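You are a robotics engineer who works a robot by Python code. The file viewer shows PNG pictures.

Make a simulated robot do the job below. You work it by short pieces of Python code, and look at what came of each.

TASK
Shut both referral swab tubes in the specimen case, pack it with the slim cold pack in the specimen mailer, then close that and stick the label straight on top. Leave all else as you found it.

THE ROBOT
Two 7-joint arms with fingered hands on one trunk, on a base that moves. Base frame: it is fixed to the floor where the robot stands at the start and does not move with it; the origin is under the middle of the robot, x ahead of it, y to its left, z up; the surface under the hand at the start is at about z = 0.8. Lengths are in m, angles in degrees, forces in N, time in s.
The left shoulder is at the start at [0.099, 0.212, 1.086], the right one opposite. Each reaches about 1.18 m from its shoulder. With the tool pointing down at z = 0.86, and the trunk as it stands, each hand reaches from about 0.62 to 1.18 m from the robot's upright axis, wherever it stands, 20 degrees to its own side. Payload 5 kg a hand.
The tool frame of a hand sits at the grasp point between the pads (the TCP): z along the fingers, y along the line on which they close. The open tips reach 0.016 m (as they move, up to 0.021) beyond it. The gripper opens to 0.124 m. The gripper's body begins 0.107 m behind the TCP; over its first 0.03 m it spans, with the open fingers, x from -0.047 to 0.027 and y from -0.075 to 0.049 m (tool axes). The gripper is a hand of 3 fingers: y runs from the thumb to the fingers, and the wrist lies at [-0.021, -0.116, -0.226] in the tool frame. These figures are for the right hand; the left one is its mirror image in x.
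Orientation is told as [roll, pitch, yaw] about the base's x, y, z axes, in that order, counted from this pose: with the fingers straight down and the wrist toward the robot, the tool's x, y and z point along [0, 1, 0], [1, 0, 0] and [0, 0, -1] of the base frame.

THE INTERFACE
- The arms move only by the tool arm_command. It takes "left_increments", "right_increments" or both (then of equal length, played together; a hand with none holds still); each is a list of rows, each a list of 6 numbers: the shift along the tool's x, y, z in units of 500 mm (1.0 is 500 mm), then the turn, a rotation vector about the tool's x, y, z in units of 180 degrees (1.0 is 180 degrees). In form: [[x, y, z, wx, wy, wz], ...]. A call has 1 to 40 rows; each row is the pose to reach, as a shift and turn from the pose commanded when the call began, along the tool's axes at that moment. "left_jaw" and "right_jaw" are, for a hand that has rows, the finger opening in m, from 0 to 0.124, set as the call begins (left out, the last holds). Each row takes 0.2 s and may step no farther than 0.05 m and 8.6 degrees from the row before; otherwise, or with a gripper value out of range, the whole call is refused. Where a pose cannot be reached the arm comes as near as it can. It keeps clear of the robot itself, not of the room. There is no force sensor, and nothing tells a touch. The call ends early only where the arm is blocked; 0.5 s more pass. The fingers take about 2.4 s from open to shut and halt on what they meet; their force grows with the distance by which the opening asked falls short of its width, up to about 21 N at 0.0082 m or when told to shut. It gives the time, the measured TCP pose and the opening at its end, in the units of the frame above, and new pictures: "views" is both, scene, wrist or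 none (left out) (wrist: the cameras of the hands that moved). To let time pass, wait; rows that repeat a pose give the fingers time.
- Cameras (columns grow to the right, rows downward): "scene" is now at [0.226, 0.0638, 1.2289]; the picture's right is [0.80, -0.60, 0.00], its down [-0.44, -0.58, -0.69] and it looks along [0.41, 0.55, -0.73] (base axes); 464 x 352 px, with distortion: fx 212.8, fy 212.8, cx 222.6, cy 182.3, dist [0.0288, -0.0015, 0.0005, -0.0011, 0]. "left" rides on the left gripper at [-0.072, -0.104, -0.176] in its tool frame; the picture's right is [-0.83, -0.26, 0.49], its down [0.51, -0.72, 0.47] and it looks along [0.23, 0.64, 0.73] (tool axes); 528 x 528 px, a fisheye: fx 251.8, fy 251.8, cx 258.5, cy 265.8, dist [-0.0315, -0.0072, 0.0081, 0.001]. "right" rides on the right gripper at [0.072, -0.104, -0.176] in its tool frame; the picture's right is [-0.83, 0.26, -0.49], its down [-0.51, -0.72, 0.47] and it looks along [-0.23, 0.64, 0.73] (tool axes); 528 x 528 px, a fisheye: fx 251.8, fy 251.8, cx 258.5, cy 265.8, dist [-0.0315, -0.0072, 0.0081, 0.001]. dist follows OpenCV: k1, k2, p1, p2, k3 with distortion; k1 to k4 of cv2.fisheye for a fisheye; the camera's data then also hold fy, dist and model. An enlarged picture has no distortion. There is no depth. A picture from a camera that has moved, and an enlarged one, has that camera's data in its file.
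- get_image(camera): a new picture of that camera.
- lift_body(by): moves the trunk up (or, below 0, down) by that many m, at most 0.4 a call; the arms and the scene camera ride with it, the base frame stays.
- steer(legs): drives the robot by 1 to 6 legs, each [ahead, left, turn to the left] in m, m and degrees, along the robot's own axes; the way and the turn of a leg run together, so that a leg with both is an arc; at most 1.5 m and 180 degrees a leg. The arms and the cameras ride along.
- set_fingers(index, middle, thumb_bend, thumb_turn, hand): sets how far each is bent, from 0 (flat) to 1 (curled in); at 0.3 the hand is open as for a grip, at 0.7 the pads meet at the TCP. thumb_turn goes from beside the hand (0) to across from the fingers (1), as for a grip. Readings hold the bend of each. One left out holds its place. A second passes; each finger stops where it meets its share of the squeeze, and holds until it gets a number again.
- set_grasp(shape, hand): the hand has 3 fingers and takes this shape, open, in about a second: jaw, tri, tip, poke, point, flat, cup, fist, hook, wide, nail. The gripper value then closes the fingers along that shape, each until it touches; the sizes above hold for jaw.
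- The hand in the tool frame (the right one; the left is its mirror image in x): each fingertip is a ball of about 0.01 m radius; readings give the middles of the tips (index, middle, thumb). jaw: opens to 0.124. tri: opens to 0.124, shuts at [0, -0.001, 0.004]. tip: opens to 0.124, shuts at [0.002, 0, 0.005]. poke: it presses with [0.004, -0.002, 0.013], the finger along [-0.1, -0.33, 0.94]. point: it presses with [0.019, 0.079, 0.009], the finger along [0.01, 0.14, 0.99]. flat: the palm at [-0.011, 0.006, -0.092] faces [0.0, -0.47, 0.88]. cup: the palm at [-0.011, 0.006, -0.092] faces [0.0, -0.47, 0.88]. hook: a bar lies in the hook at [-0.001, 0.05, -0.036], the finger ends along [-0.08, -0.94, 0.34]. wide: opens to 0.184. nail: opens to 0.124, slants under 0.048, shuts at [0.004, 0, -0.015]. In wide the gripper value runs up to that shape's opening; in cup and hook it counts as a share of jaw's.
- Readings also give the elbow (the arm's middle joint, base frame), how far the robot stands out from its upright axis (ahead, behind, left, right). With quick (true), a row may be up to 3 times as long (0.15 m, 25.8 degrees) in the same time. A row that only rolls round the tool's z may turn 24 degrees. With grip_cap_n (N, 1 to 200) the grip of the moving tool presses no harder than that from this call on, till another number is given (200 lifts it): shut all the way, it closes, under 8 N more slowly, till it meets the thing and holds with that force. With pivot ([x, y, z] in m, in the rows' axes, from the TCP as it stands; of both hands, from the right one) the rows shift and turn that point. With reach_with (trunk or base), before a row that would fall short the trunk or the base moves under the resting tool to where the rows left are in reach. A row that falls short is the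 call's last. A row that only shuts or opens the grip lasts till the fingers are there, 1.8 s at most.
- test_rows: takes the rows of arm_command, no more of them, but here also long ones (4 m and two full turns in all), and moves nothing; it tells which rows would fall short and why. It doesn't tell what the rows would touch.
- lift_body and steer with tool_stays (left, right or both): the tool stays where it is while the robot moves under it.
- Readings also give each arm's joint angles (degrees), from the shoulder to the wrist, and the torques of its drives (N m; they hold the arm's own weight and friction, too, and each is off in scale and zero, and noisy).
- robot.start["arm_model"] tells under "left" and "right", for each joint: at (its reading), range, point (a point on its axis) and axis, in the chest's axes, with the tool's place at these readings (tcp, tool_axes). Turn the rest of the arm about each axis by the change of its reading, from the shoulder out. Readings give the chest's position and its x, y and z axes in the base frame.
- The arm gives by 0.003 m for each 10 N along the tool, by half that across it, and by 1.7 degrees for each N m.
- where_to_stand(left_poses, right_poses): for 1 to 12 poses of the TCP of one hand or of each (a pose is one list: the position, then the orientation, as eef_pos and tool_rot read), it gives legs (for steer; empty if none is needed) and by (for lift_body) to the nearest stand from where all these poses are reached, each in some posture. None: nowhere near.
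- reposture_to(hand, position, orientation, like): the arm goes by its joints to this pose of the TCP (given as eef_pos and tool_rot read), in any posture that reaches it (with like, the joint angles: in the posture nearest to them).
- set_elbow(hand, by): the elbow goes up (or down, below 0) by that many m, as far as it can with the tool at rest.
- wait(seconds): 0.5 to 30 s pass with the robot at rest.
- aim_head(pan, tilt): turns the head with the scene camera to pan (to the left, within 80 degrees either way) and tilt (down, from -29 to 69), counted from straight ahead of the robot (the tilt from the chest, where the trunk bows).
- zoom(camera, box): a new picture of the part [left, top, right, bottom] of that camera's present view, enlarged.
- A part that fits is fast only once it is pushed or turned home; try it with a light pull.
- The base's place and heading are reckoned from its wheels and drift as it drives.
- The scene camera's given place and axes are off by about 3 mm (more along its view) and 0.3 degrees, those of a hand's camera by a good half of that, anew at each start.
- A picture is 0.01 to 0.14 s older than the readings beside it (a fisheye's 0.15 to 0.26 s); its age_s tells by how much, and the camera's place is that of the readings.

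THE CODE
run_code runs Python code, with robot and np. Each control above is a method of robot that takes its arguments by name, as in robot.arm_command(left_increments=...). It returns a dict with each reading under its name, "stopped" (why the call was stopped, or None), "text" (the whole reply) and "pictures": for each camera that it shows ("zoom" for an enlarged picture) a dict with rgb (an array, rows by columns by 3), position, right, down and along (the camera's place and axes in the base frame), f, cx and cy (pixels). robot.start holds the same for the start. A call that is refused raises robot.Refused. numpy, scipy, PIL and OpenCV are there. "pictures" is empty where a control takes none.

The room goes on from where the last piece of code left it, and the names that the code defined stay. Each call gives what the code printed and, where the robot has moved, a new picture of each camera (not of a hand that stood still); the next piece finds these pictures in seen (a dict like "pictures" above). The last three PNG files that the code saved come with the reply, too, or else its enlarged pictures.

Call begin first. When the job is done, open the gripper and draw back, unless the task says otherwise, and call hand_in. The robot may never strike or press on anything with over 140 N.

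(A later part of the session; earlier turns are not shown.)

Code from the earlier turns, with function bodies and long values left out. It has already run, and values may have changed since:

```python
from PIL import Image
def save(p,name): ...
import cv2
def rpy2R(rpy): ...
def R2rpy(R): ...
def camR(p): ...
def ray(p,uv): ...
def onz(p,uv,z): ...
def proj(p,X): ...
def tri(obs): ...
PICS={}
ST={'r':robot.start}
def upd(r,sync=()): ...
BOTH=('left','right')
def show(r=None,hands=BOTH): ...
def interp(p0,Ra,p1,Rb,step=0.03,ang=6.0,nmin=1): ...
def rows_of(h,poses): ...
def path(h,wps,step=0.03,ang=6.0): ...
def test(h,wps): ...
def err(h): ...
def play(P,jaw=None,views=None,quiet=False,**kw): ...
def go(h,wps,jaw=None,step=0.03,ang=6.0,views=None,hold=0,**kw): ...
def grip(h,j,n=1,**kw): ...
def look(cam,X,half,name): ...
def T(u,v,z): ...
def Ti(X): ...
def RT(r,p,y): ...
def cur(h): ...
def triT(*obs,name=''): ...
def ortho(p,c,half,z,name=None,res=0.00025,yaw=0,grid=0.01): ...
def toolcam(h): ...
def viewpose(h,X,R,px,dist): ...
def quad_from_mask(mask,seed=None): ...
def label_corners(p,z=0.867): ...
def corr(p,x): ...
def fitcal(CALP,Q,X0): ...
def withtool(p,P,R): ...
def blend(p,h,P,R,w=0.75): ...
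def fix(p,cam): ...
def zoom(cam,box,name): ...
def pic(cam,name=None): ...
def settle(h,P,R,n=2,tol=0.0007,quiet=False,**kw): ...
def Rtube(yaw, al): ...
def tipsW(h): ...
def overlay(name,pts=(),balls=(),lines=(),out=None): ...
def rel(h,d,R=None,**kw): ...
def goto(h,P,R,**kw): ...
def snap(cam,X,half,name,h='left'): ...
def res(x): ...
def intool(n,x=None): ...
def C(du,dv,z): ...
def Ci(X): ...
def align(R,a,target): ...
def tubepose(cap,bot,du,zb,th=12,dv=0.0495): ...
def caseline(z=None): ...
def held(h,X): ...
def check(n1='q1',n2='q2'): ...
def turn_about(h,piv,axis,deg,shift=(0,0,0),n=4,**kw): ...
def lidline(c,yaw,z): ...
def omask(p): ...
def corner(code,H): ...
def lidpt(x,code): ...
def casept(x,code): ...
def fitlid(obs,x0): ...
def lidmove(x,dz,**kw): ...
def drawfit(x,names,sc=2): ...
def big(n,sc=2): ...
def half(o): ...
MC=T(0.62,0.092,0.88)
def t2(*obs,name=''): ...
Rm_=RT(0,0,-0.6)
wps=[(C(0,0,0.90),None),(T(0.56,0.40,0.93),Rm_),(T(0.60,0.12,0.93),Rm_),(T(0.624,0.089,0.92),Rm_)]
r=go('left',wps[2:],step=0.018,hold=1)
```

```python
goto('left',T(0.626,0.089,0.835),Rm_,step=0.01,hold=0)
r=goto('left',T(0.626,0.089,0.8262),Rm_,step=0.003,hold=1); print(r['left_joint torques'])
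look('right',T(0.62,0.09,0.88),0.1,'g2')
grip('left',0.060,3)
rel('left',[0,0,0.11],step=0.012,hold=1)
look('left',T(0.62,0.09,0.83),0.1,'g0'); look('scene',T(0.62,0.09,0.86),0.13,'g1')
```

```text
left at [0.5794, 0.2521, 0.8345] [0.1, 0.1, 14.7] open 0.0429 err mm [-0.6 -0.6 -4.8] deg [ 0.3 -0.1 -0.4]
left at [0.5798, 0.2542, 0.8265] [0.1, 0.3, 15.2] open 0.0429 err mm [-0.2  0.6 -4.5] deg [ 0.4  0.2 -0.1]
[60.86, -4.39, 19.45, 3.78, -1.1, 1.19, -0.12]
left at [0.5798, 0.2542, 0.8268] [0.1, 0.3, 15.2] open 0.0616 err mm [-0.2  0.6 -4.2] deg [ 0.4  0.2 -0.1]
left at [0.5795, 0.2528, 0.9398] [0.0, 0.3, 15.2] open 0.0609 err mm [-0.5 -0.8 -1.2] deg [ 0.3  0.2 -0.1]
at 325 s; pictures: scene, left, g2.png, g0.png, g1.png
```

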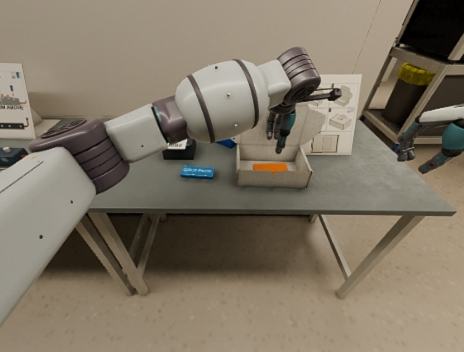

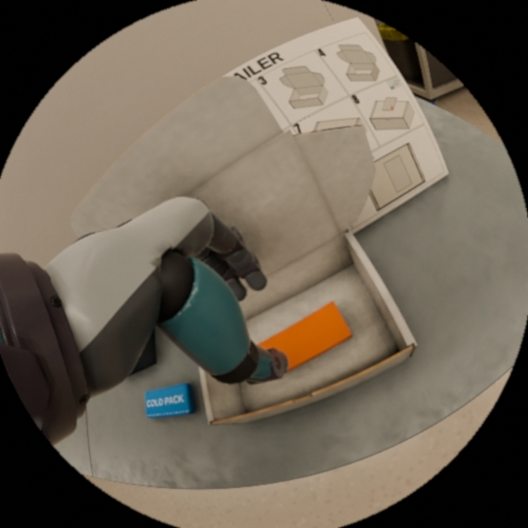

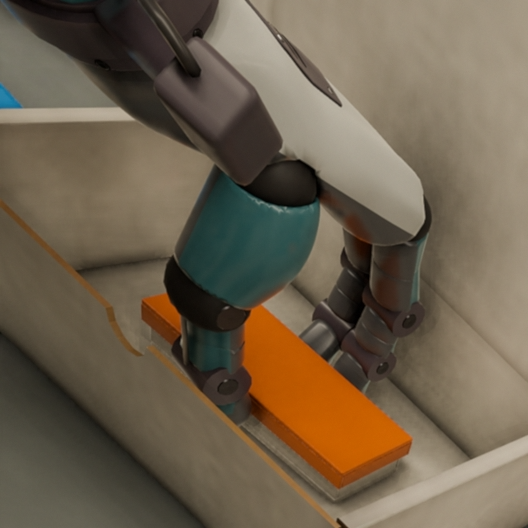

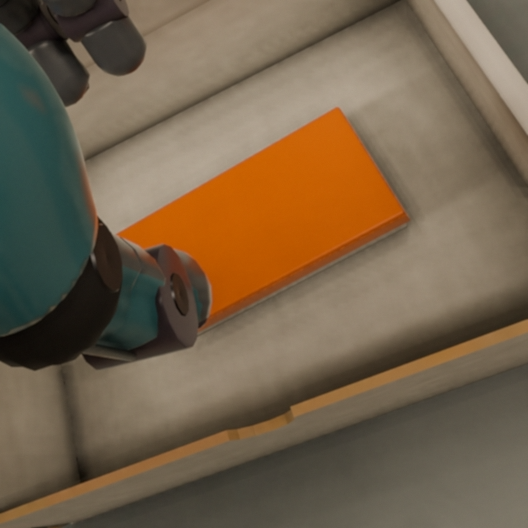

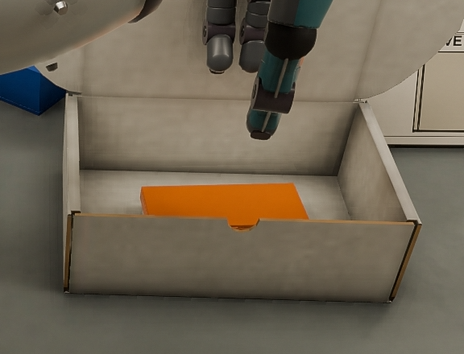

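```python
go('left',[(T(0.60,0.12,0.95),None),(T(0.56,0.40,0.95),RT(0,0,-5))],jaw=0.075,hold=1)
look('right',MC,0.13,'m4'); look('scene',MC+[0,0,0.0],0.15,'m5'); look('left',T(0.63,0.356,0.815),0.075,'k3')
ortho('m4',[0.618,0.091],(0.11,0.15),0.8745,'o1',res=0.0004); ortho('m5',[0.618,0.091],(0.11,0.15),0.8745,'o2',res=0.0004); ortho('m4',[0.618,0.091],(0.11,0.15),0.829,'o3',res=0.0004);
```

```text
left at [0.4335, 0.5352, 0.949] [0.1, 0.2, 10.2] open 0.0728 err mm [ 0.8  0.1 -1. ] deg [ 0.1  0.2 -0.3]
at 328 s; pictures: scene, left, o1.png, o2.png, o3.png
```

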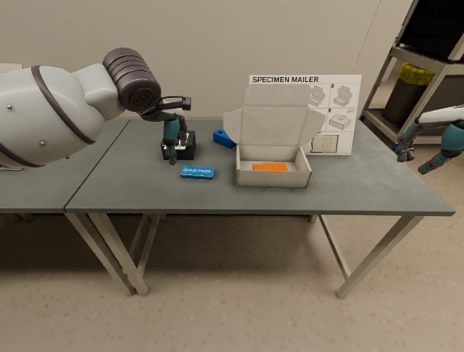

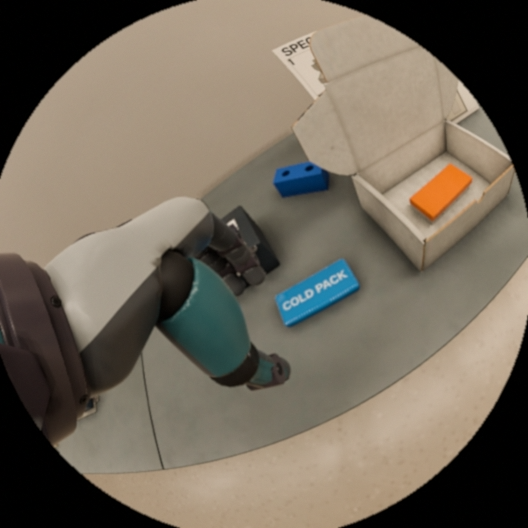

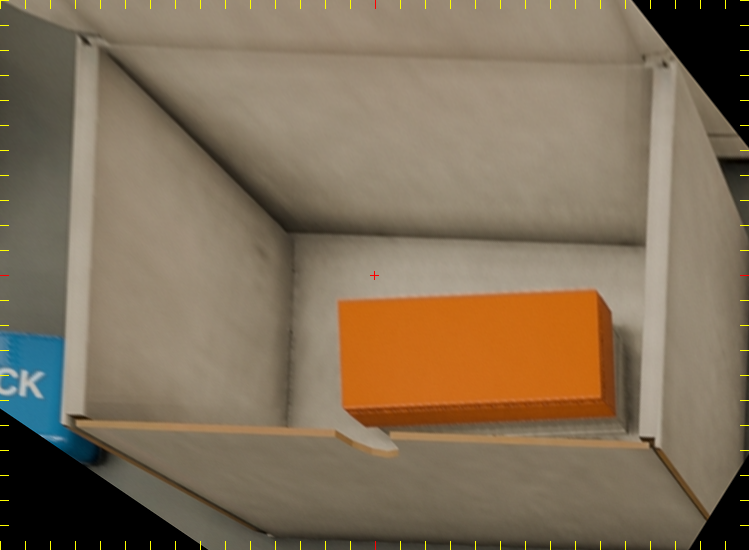

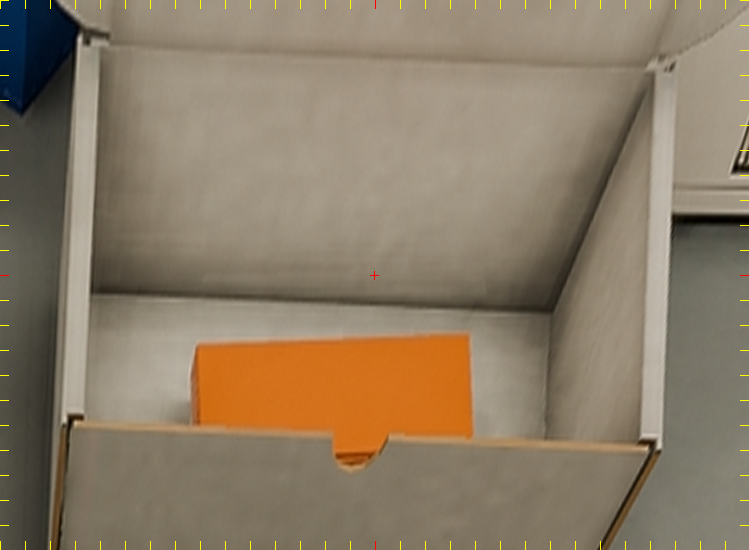

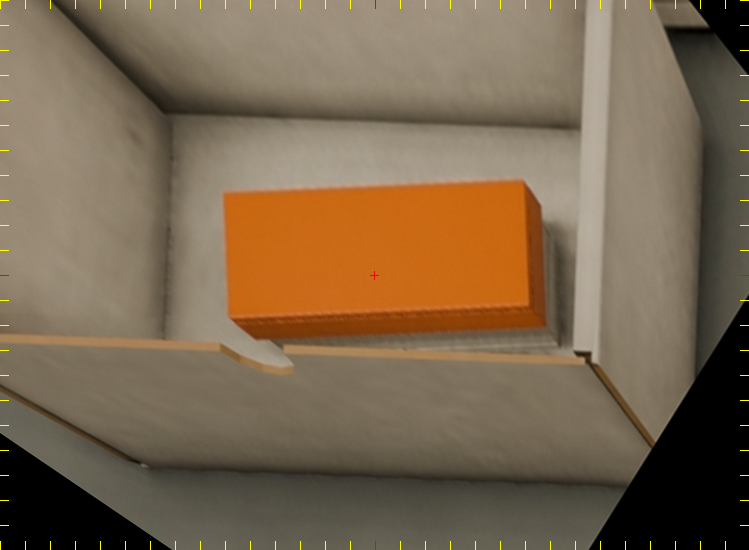

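```python
print('notch before release',Ti(onz(PICS['g2'],[[109,307],[143,352]],0.8745)))
ortho('g2',[0.618,0.091],(0.11,0.15),0.8745,'o1',res=0.0004)
ortho('k3',[0.6284,0.3559],(0.04,0.075),0.8175,'o2',res=0.0002,yaw=-5.6); ortho('k2',[0.6284,0.3559],(0.04,0.075),0.8175,'o3',res=0.0002,yaw=-5.6);
```

```text
notch before release [[0.5466 0.1054 0.8745]
 [0.5416 0.0815 0.8745]]
at 328 s; pictures: o1.png, o2.png, o3.png
```

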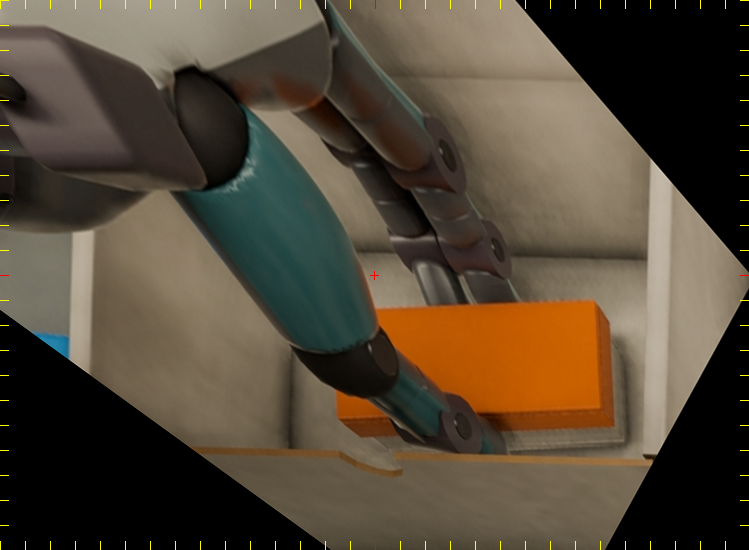

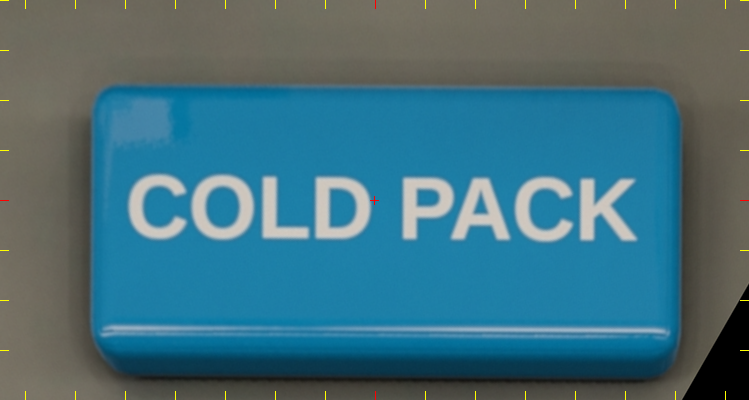

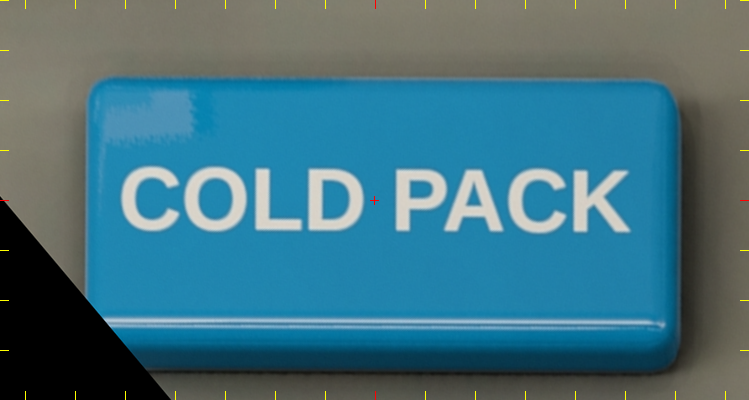

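```python
print('dispenser corner',Ti(onz(PICS['k2'],[296,44],0.8)),Ti(onz(PICS['k0'],[177,80],0.8)))
Rk=RT(0,0,-5.8); PK=T(0.6275,0.3445,0.8165)
goto('left',PK+[0,0,0.07],Rk,jaw=0.066,step=0.02,quiet=True)
goto('left',PK+[0,0,0.016],Rk,step=0.01,hold=1); print(Ti(tipsW('left')))
look('left',T(0.63,0.356,0.815),0.07,'g0'); overlay('g0',balls=tipsW('left')); look('scene',T(0.63,0.356,0.84),0.1,'g1'); look('right',T(0.65,0.356,0.85),0.09,'g2')
```

```text
dispenser corner [0.717  0.3811 0.8   ] [0.7135 0.3797 0.8   ]
left at [0.5121, 0.4985, 0.8345] [0.2, -0.3, 9.8] open 0.0663 err mm [0.6 0.2 1.7] deg [ 0.5 -0.2 -0.1]
[[0.6692 0.33   0.8305]
 [0.671  0.355  0.8304]
 [0.5827 0.3475 0.8304]]
at 331 s; pictures: scene, left, g0.png, g1.png, g2.png
```

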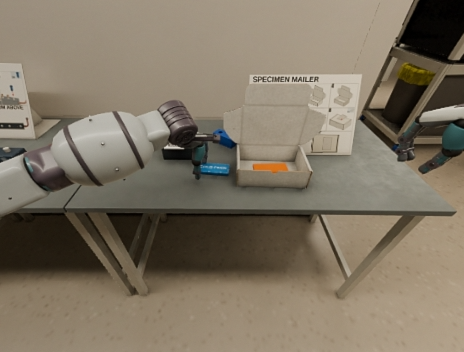

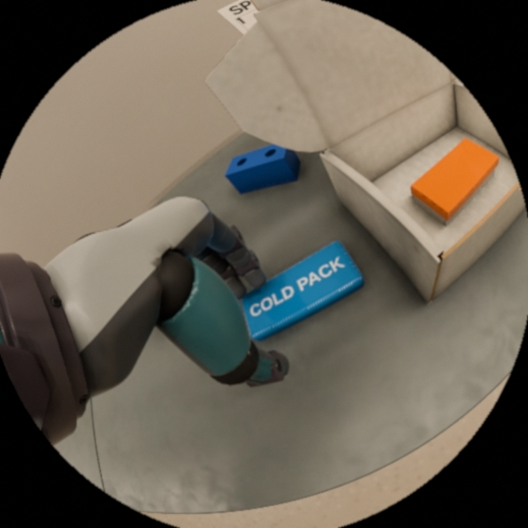

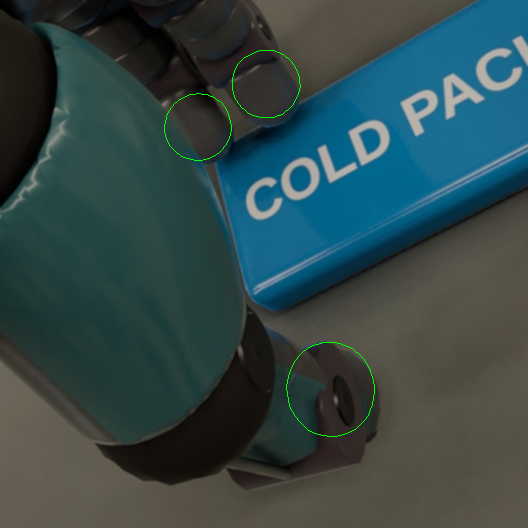

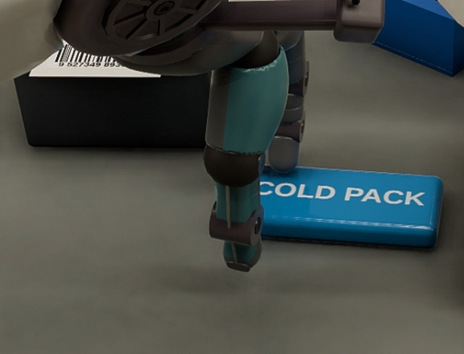

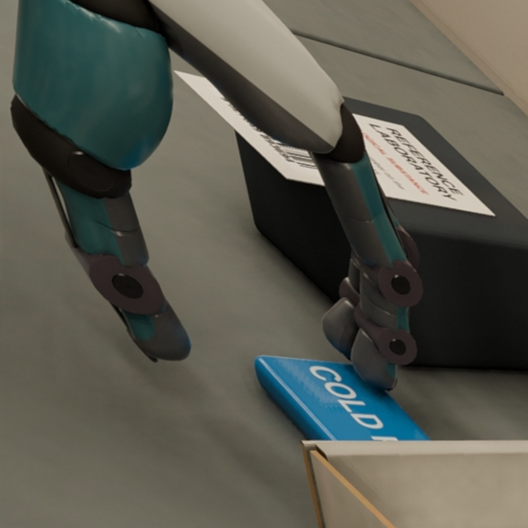

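```python
rel('left',[0,0,0.07],step=0.015,hold=1)
look('left',T(0.625,0.295,0.815),0.08,'k3'); look('scene',T(0.625,0.295,0.815),0.08,'k0')
ortho('k3',[0.625,0.295],(0.05,0.085),0.8175,'o2',res=0.0002,yaw=0); ortho('k0',[0.625,0.295],(0.05,0.085),0.8175,'o3',res=0.0002,yaw=0);
p=pic('scene'); Image.fromarray(cv2.resize(np.asarray(p['rgb']).astype(np.uint8),None,fx=2,fy=2,interpolation=cv2.INTER_CUBIC)).save('o1.png')
```

```text
left at [0.5111, 0.4987, 0.9018] [0.2, 0.2, 9.9] open 0.0663 err mm [-0.4  0.4 -1. ] deg [ 0.5  0.3 -0. ]
at 333 s; pictures: scene, left, o2.png, o3.png, o1.png
```

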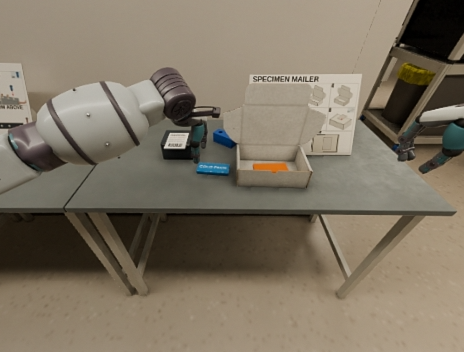

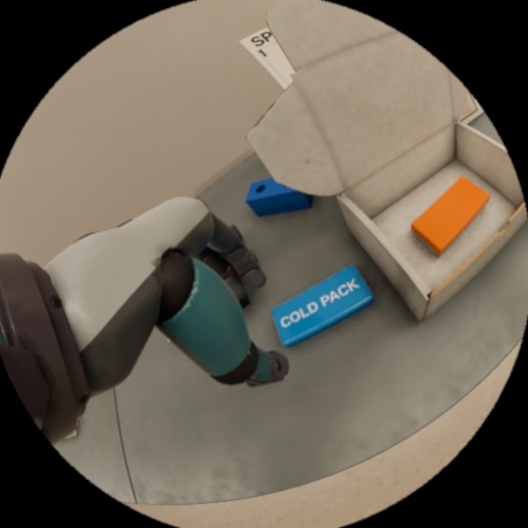

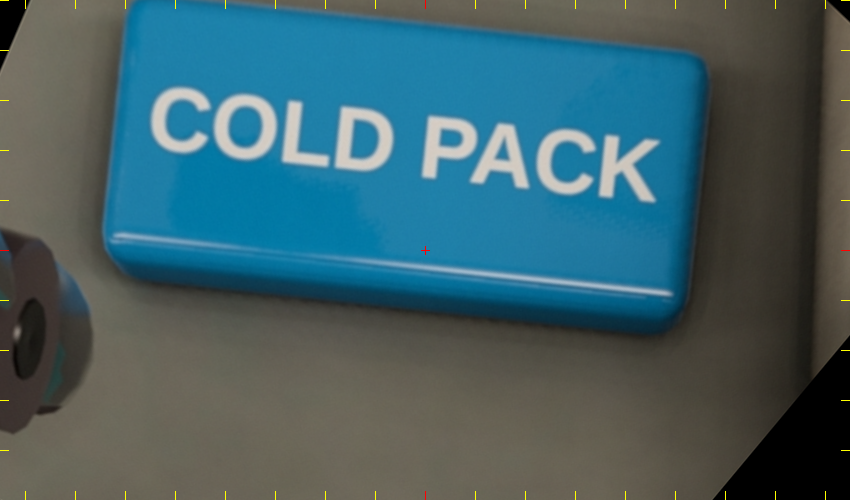

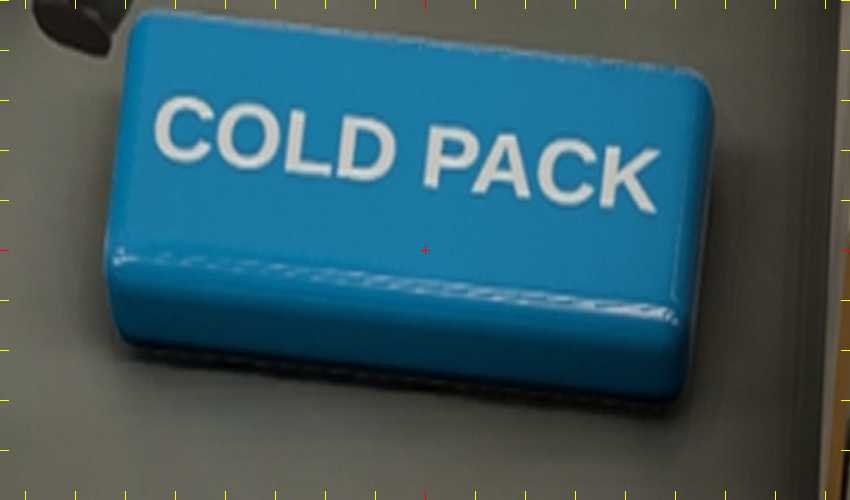

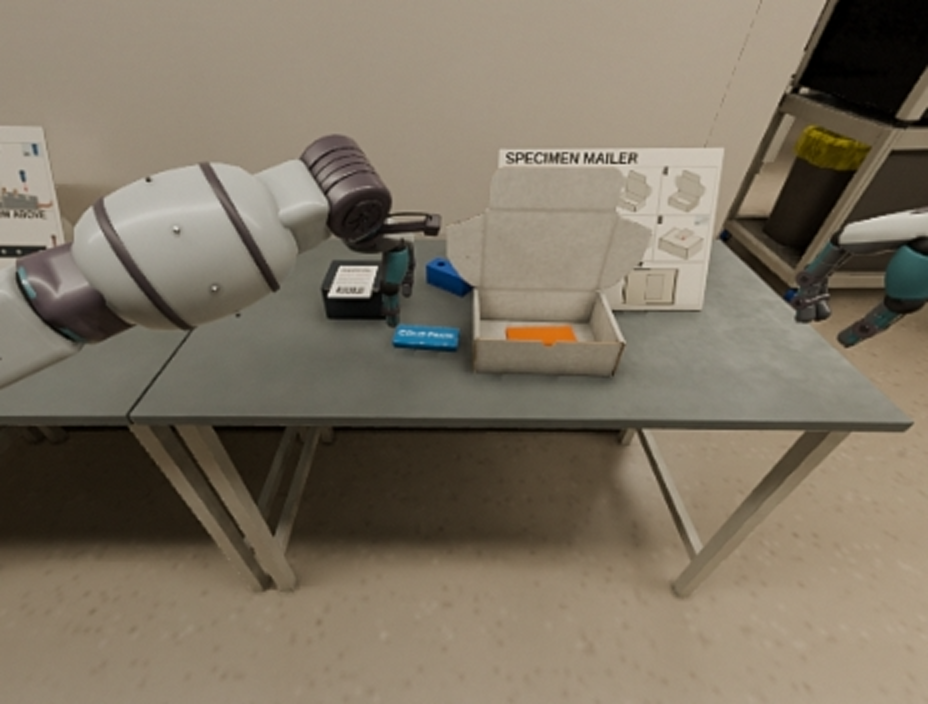

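```python
Rk=RT(0,0,-5.6); PK=T(0.6465,0.309,0.8165)
goto('left',PK+[0,0,0.08],Rk,step=0.02,quiet=True)
goto('left',PK+[0,0,0.018],Rk,step=0.01,hold=1); print(Ti(tipsW('left')))
look('left',T(0.645,0.3,0.815),0.075,'g0'); overlay('g0',balls=tipsW('left')); look('scene',T(0.645,0.3,0.86),0.11,'g1')
```

```text
left at [0.5401, 0.4725, 0.8361] [0.1, -0.1, 9.7] open 0.0663 err mm [ 0.2  1.2 -1.8] deg [ 0.3  0.1 -0.3]
[[0.6892 0.2974 0.832 ]
 [0.691  0.3224 0.8318]
 [0.6027 0.3151 0.8321]]
at 336 s; pictures: scene, left, g0.png, g1.png
```

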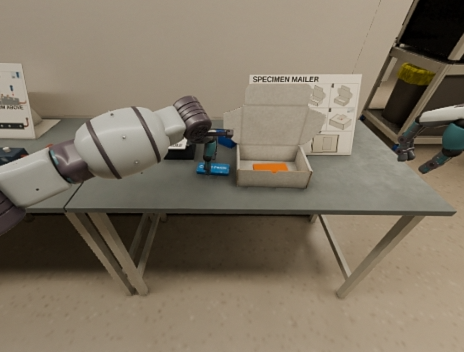

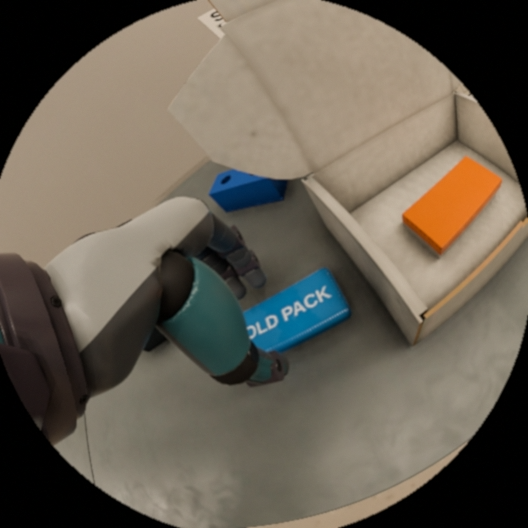

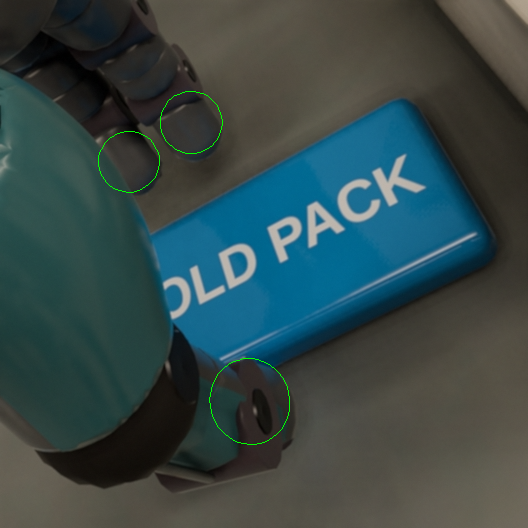

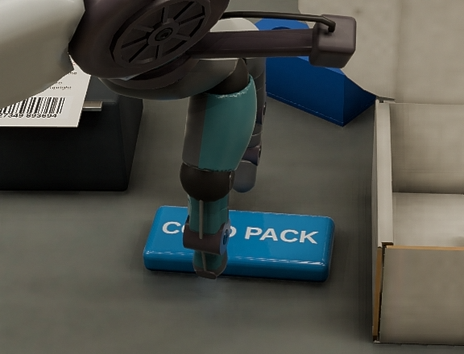

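```python
goto('left',PK+T(-0.001,-0.003,-0.0003),Rk,step=0.004,hold=1); print(Ti(tipsW('left')),ST['r']['left_joint torques'])
r=grip('left',0.0,3,grip_cap_n=9); print(r['left_fingertips'])
r=rel('left',[0,0,0.017],step=0.003,hold=1); print(r['left_fingertips'])
a=zoom('left',[220,250,370,390],'d1')
upd(robot.wait(seconds=6)); print(ST['r']['left_fingertips'],ST['r']['left_opening'])
b=zoom('left',[220,250,370,390],'d2'); look('scene',T(0.645,0.3,0.83),0.08,'g1')
def bmask(p):
    im=np.asarray(p['rgb']).astype(int); return (im[...,2]>90)&(im[...,2]>2.0*im[...,0])&(im[...,2]>1.2*im[...,1])
ma,mb=bmask(a),bmask(b); print(ma.sum(),mb.sum(),(ma^mb).sum(),np.argwhere(ma).mean(0),np.argwhere(mb).mean(0))
```

```text
left at [0.5394, 0.467, 0.816] [0.1, -0.1, 9.7] open 0.0663 err mm [-0.6  0.8 -2. ] deg [ 0.4 -0.  -0.5]
[[0.687  0.2923 0.8119]
 [0.6889 0.3173 0.8117]
 [0.6006 0.3099 0.812 ]] [55.69, -0.18, 17.94, 4.49, -0.79, 1.37, 0.03]
left at [0.5392, 0.4671, 0.8162] [0.0, -0.1, 9.7] open 0.0513 err mm [-0.8  0.9 -1.8] deg [ 0.3 -0.  -0.5]
[[-0.0084, 0.0336, 0.0049], [0.0148, 0.0343, 0.0054], [0.0, -0.0388, 0.0037]]
left at [0.5401, 0.4679, 0.8308] [0.1, -0.1, 9.7] open 0.0502 err mm [ 0.1  1.7 -4.2] deg [ 0.4 -0.  -0.5]
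[[-0.0084, 0.0336, 0.0049], [0.0164, 0.0334, 0.0054], [-0.0005, -0.0366, 0.0024]]
[[-0.0084, 0.0336, 0.0049], [0.0164, 0.0334, 0.0054], [-0.0005, -0.0366, 0.0024]] 0.05
41232 41550 2080 [190.2159 221.8683] [191.0682 223.0336]
at 346 s; pictures: scene, left, d1.png, d2.png, g1.png
```

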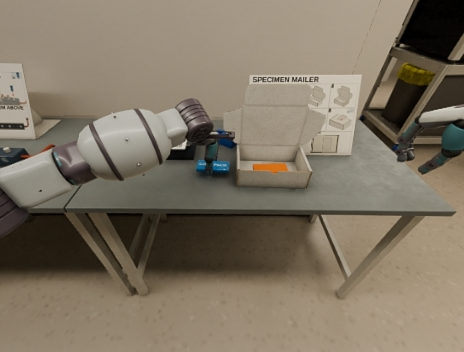

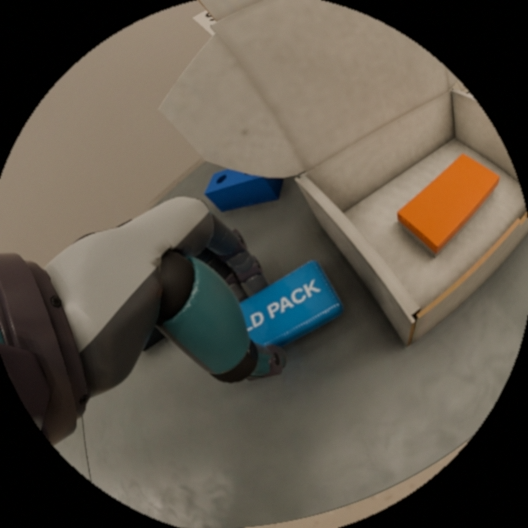

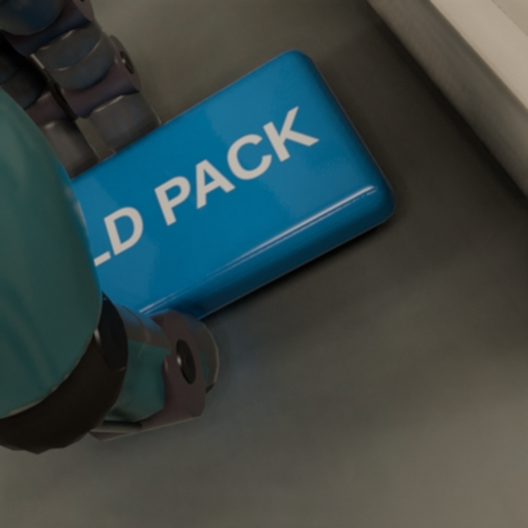

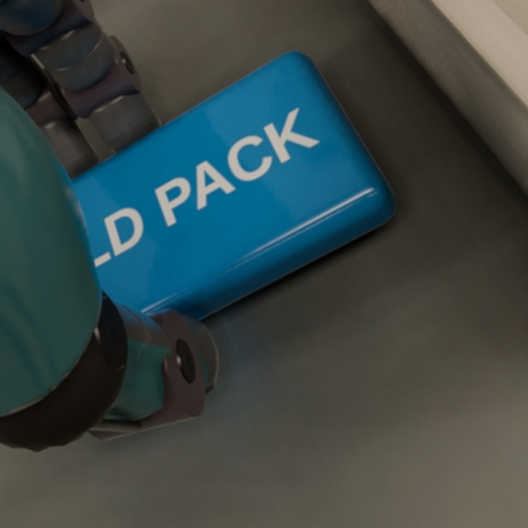

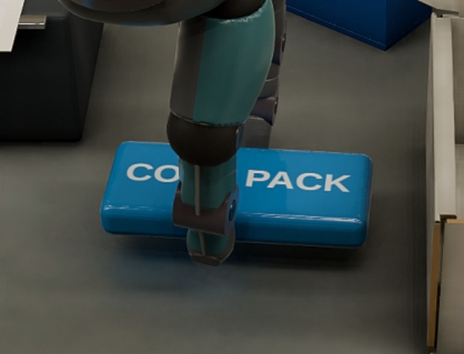

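```python
Rq=RT(0,0,1.5)
wps=[(T(0.615,0.31,0.86),None),(T(0.61,0.31,0.915),Rq),(T(0.615,0.11,0.915),Rq),(T(0.626,0.097,0.90),Rq),(T(0.626,0.097,0.862),Rq)]
print(test('left',wps))
r=go('left',wps,step=0.016,hold=1); print(r['left_fingertips'])
look('right',T(0.63,0.09,0.86),0.1,'g2'); look('left',T(0.63,0.08,0.84),0.08,'g0'); look('scene',T(0.63,0.09,0.86),0.12,'g1')
```

```text
every row is in reach
left fingertips at the last pose, as now bent (base frame): [[0.612, 0.264, 0.854], [0.605, 0.287, 0.854], [0.542, 0.251, 0.856]]
left at [0.5771, 0.262, 0.8597] [0.3, -0.1, 16.9] open 0.05 err mm [-0.2  1.2 -2.3] deg [ 0.3 -0.  -0.1]
[[-0.0084, 0.0336, 0.0049], [0.0164, 0.0334, 0.0054], [-0.0005, -0.0366, 0.0024]]
at 351 s; pictures: scene, left, g2.png, g0.png, g1.png
```

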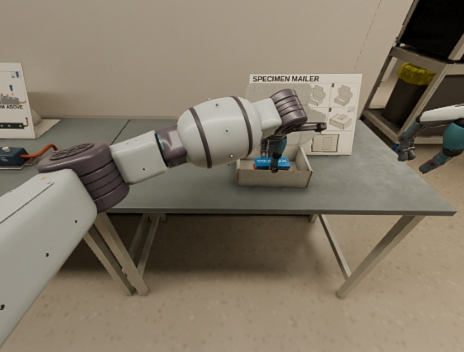

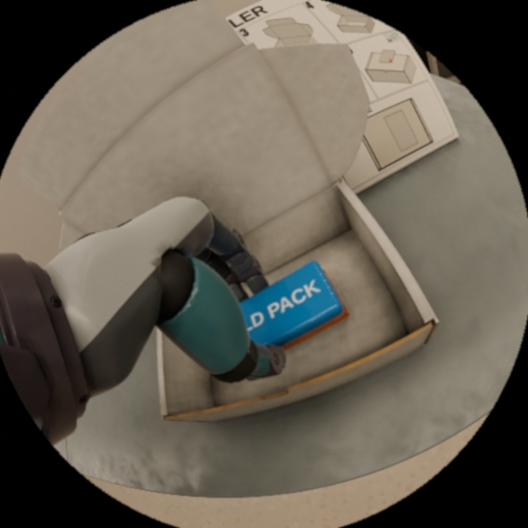

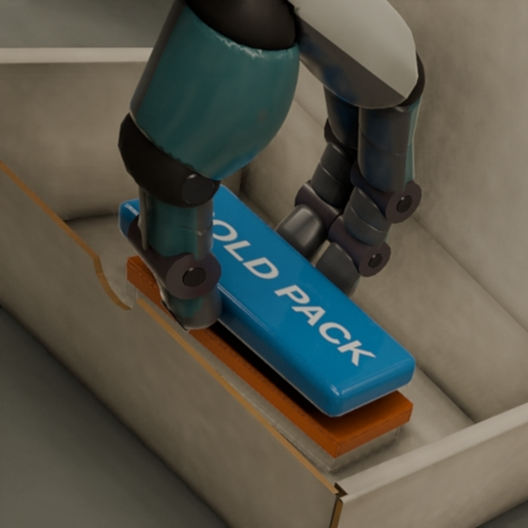

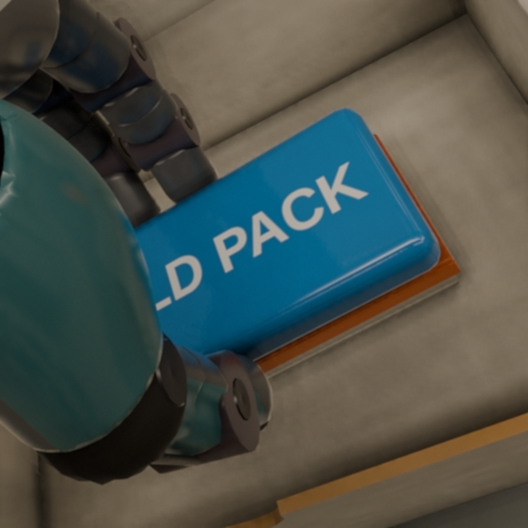

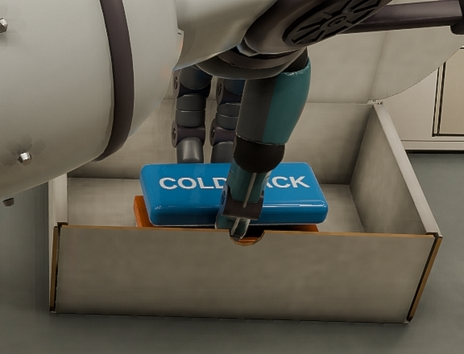

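```python
r=rel('left',T(0.001,-0.001,-0.015),step=0.003,hold=1); print(r['left_joint torques'])
look('right',T(0.63,0.09,0.86),0.1,'g2')
grip('left',0.061,3)
rel('left',[0,0,0.10],step=0.012,quiet=True)
go('left',[(T(0.56,0.25,0.98),RT(0,0,0))],hold=1)
look('left',T(0.63,0.09,0.86),0.11,'g0'); look('scene',T(0.63,0.09,0.86),0.13,'g1')
```

```text
left at [0.5771, 0.2616, 0.846] [0.3, -0.1, 16.9] open 0.0503 err mm [-1.4  1.5 -1. ] deg [ 0.3 -0.  -0.1]
[57.42, -4.1, 17.05, 4.39, -0.64, 1.03, -0.08]
left at [0.5764, 0.2609, 0.8436] [0.3, 0.0, 17.0] open 0.0611 err mm [-2.1  0.8 -3.4] deg [0.3 0.1 0. ]
left at [0.4718, 0.3921, 0.9767] [0.1, 0.2, 15.2] open 0.061 err mm [-1.   1.5 -3.3] deg [ 0.   0.2 -0.3]
at 359 s; pictures: scene, left, g2.png, g0.png, g1.png
```

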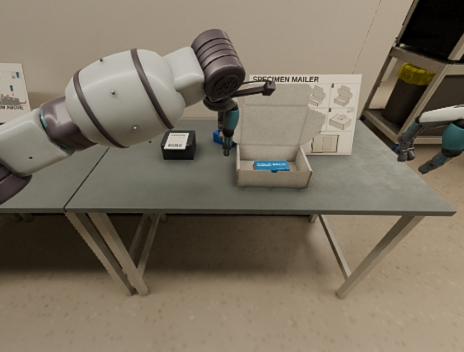

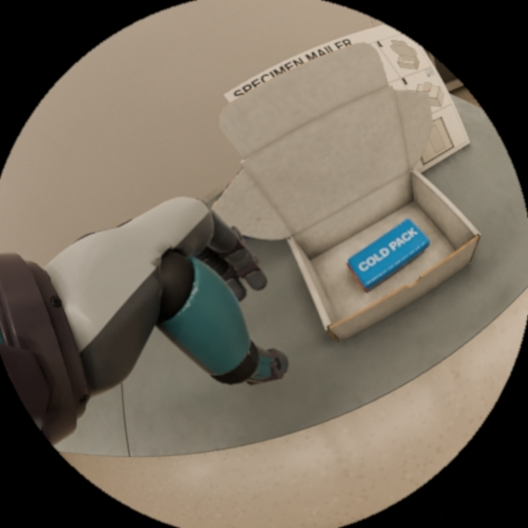

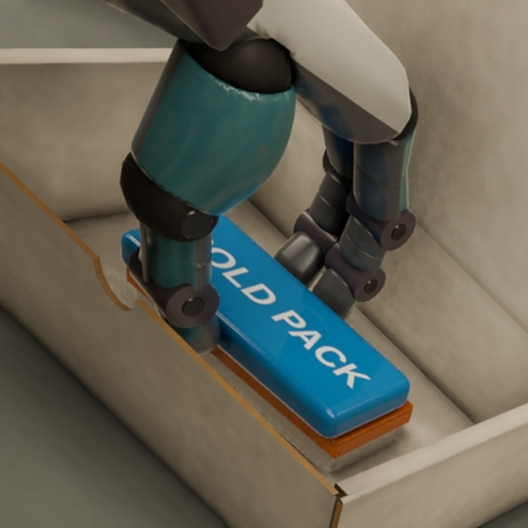

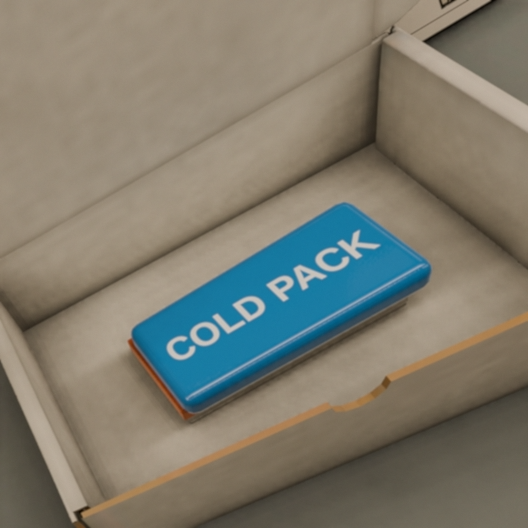

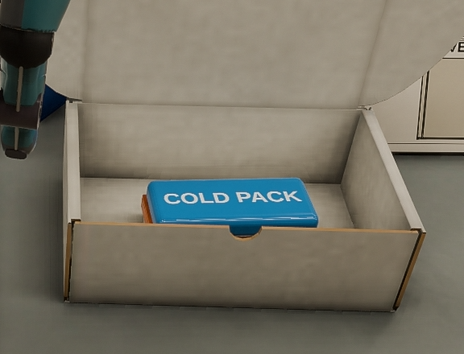

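```python
go('left',[(T(0.50,0.52,1.0),RT(0,0,-15))],quiet=True)
r=upd(robot.steer(legs=[[0,-0.155,0]]),BOTH); print(Ti(list(r['robot x, y, heading'][:2])+[0]),r['robot x, y, heading'])
play({'left':path('left',[(T(0.48,0.36,0.98),RT(0,0,-15))]),'right':path('right',[(T(0.48,-0.18,0.98),RT(0,0,15))])})
r=upd(robot.aim_head(pan=0,tilt=28)); show()
MC=T(0.64,0.092,0.92)
look('left',MC,0.17,'ml'); look('right',MC,0.17,'mr'); look('scene',MC+[0,0,0.02],0.19,'ms')
for n in ('ml','mr','ms'): big(n)
```

```text
[-0.2173  0.103   0.    ] [-0.2369, 0.0412, 15.6]
left at [0.3678, 0.4767, 0.9788] [0.1, -0.1, 0.7] open 0.061 err mm [ 1.5  1.5 -1.2] deg [ 0.1 -0.1  0.2]
right at [0.5109, -0.0463, 0.9813] [-0.1, 0.1, 30.5] open 0.0283 err mm [ 0.3 -1.1  1.3] deg [-0.1  0.   0. ]
t 366.9 stopped None base [-0.2367, 0.0407, 15.6]
  left [0.3678, 0.4767, 0.9788] [0.1, -0.1, 0.7] open 0.061 J [104.4, 64.7, -60.3, 120.7, 66.6, -75.8, 39.0] elb [-0.1034, 0.7331, 1.0905]
  right [0.511, -0.0463, 0.9813] [-0.1, 0.1, 30.5] open 0.0283 J [146.8, 68.9, -110.2, 119.7, 74.9, -58.0, 41.2] elb [0.2011, -0.5057, 1.2196]
at 367 s; pictures: scene, right, left, ml.png, mr.png, ms.png
```

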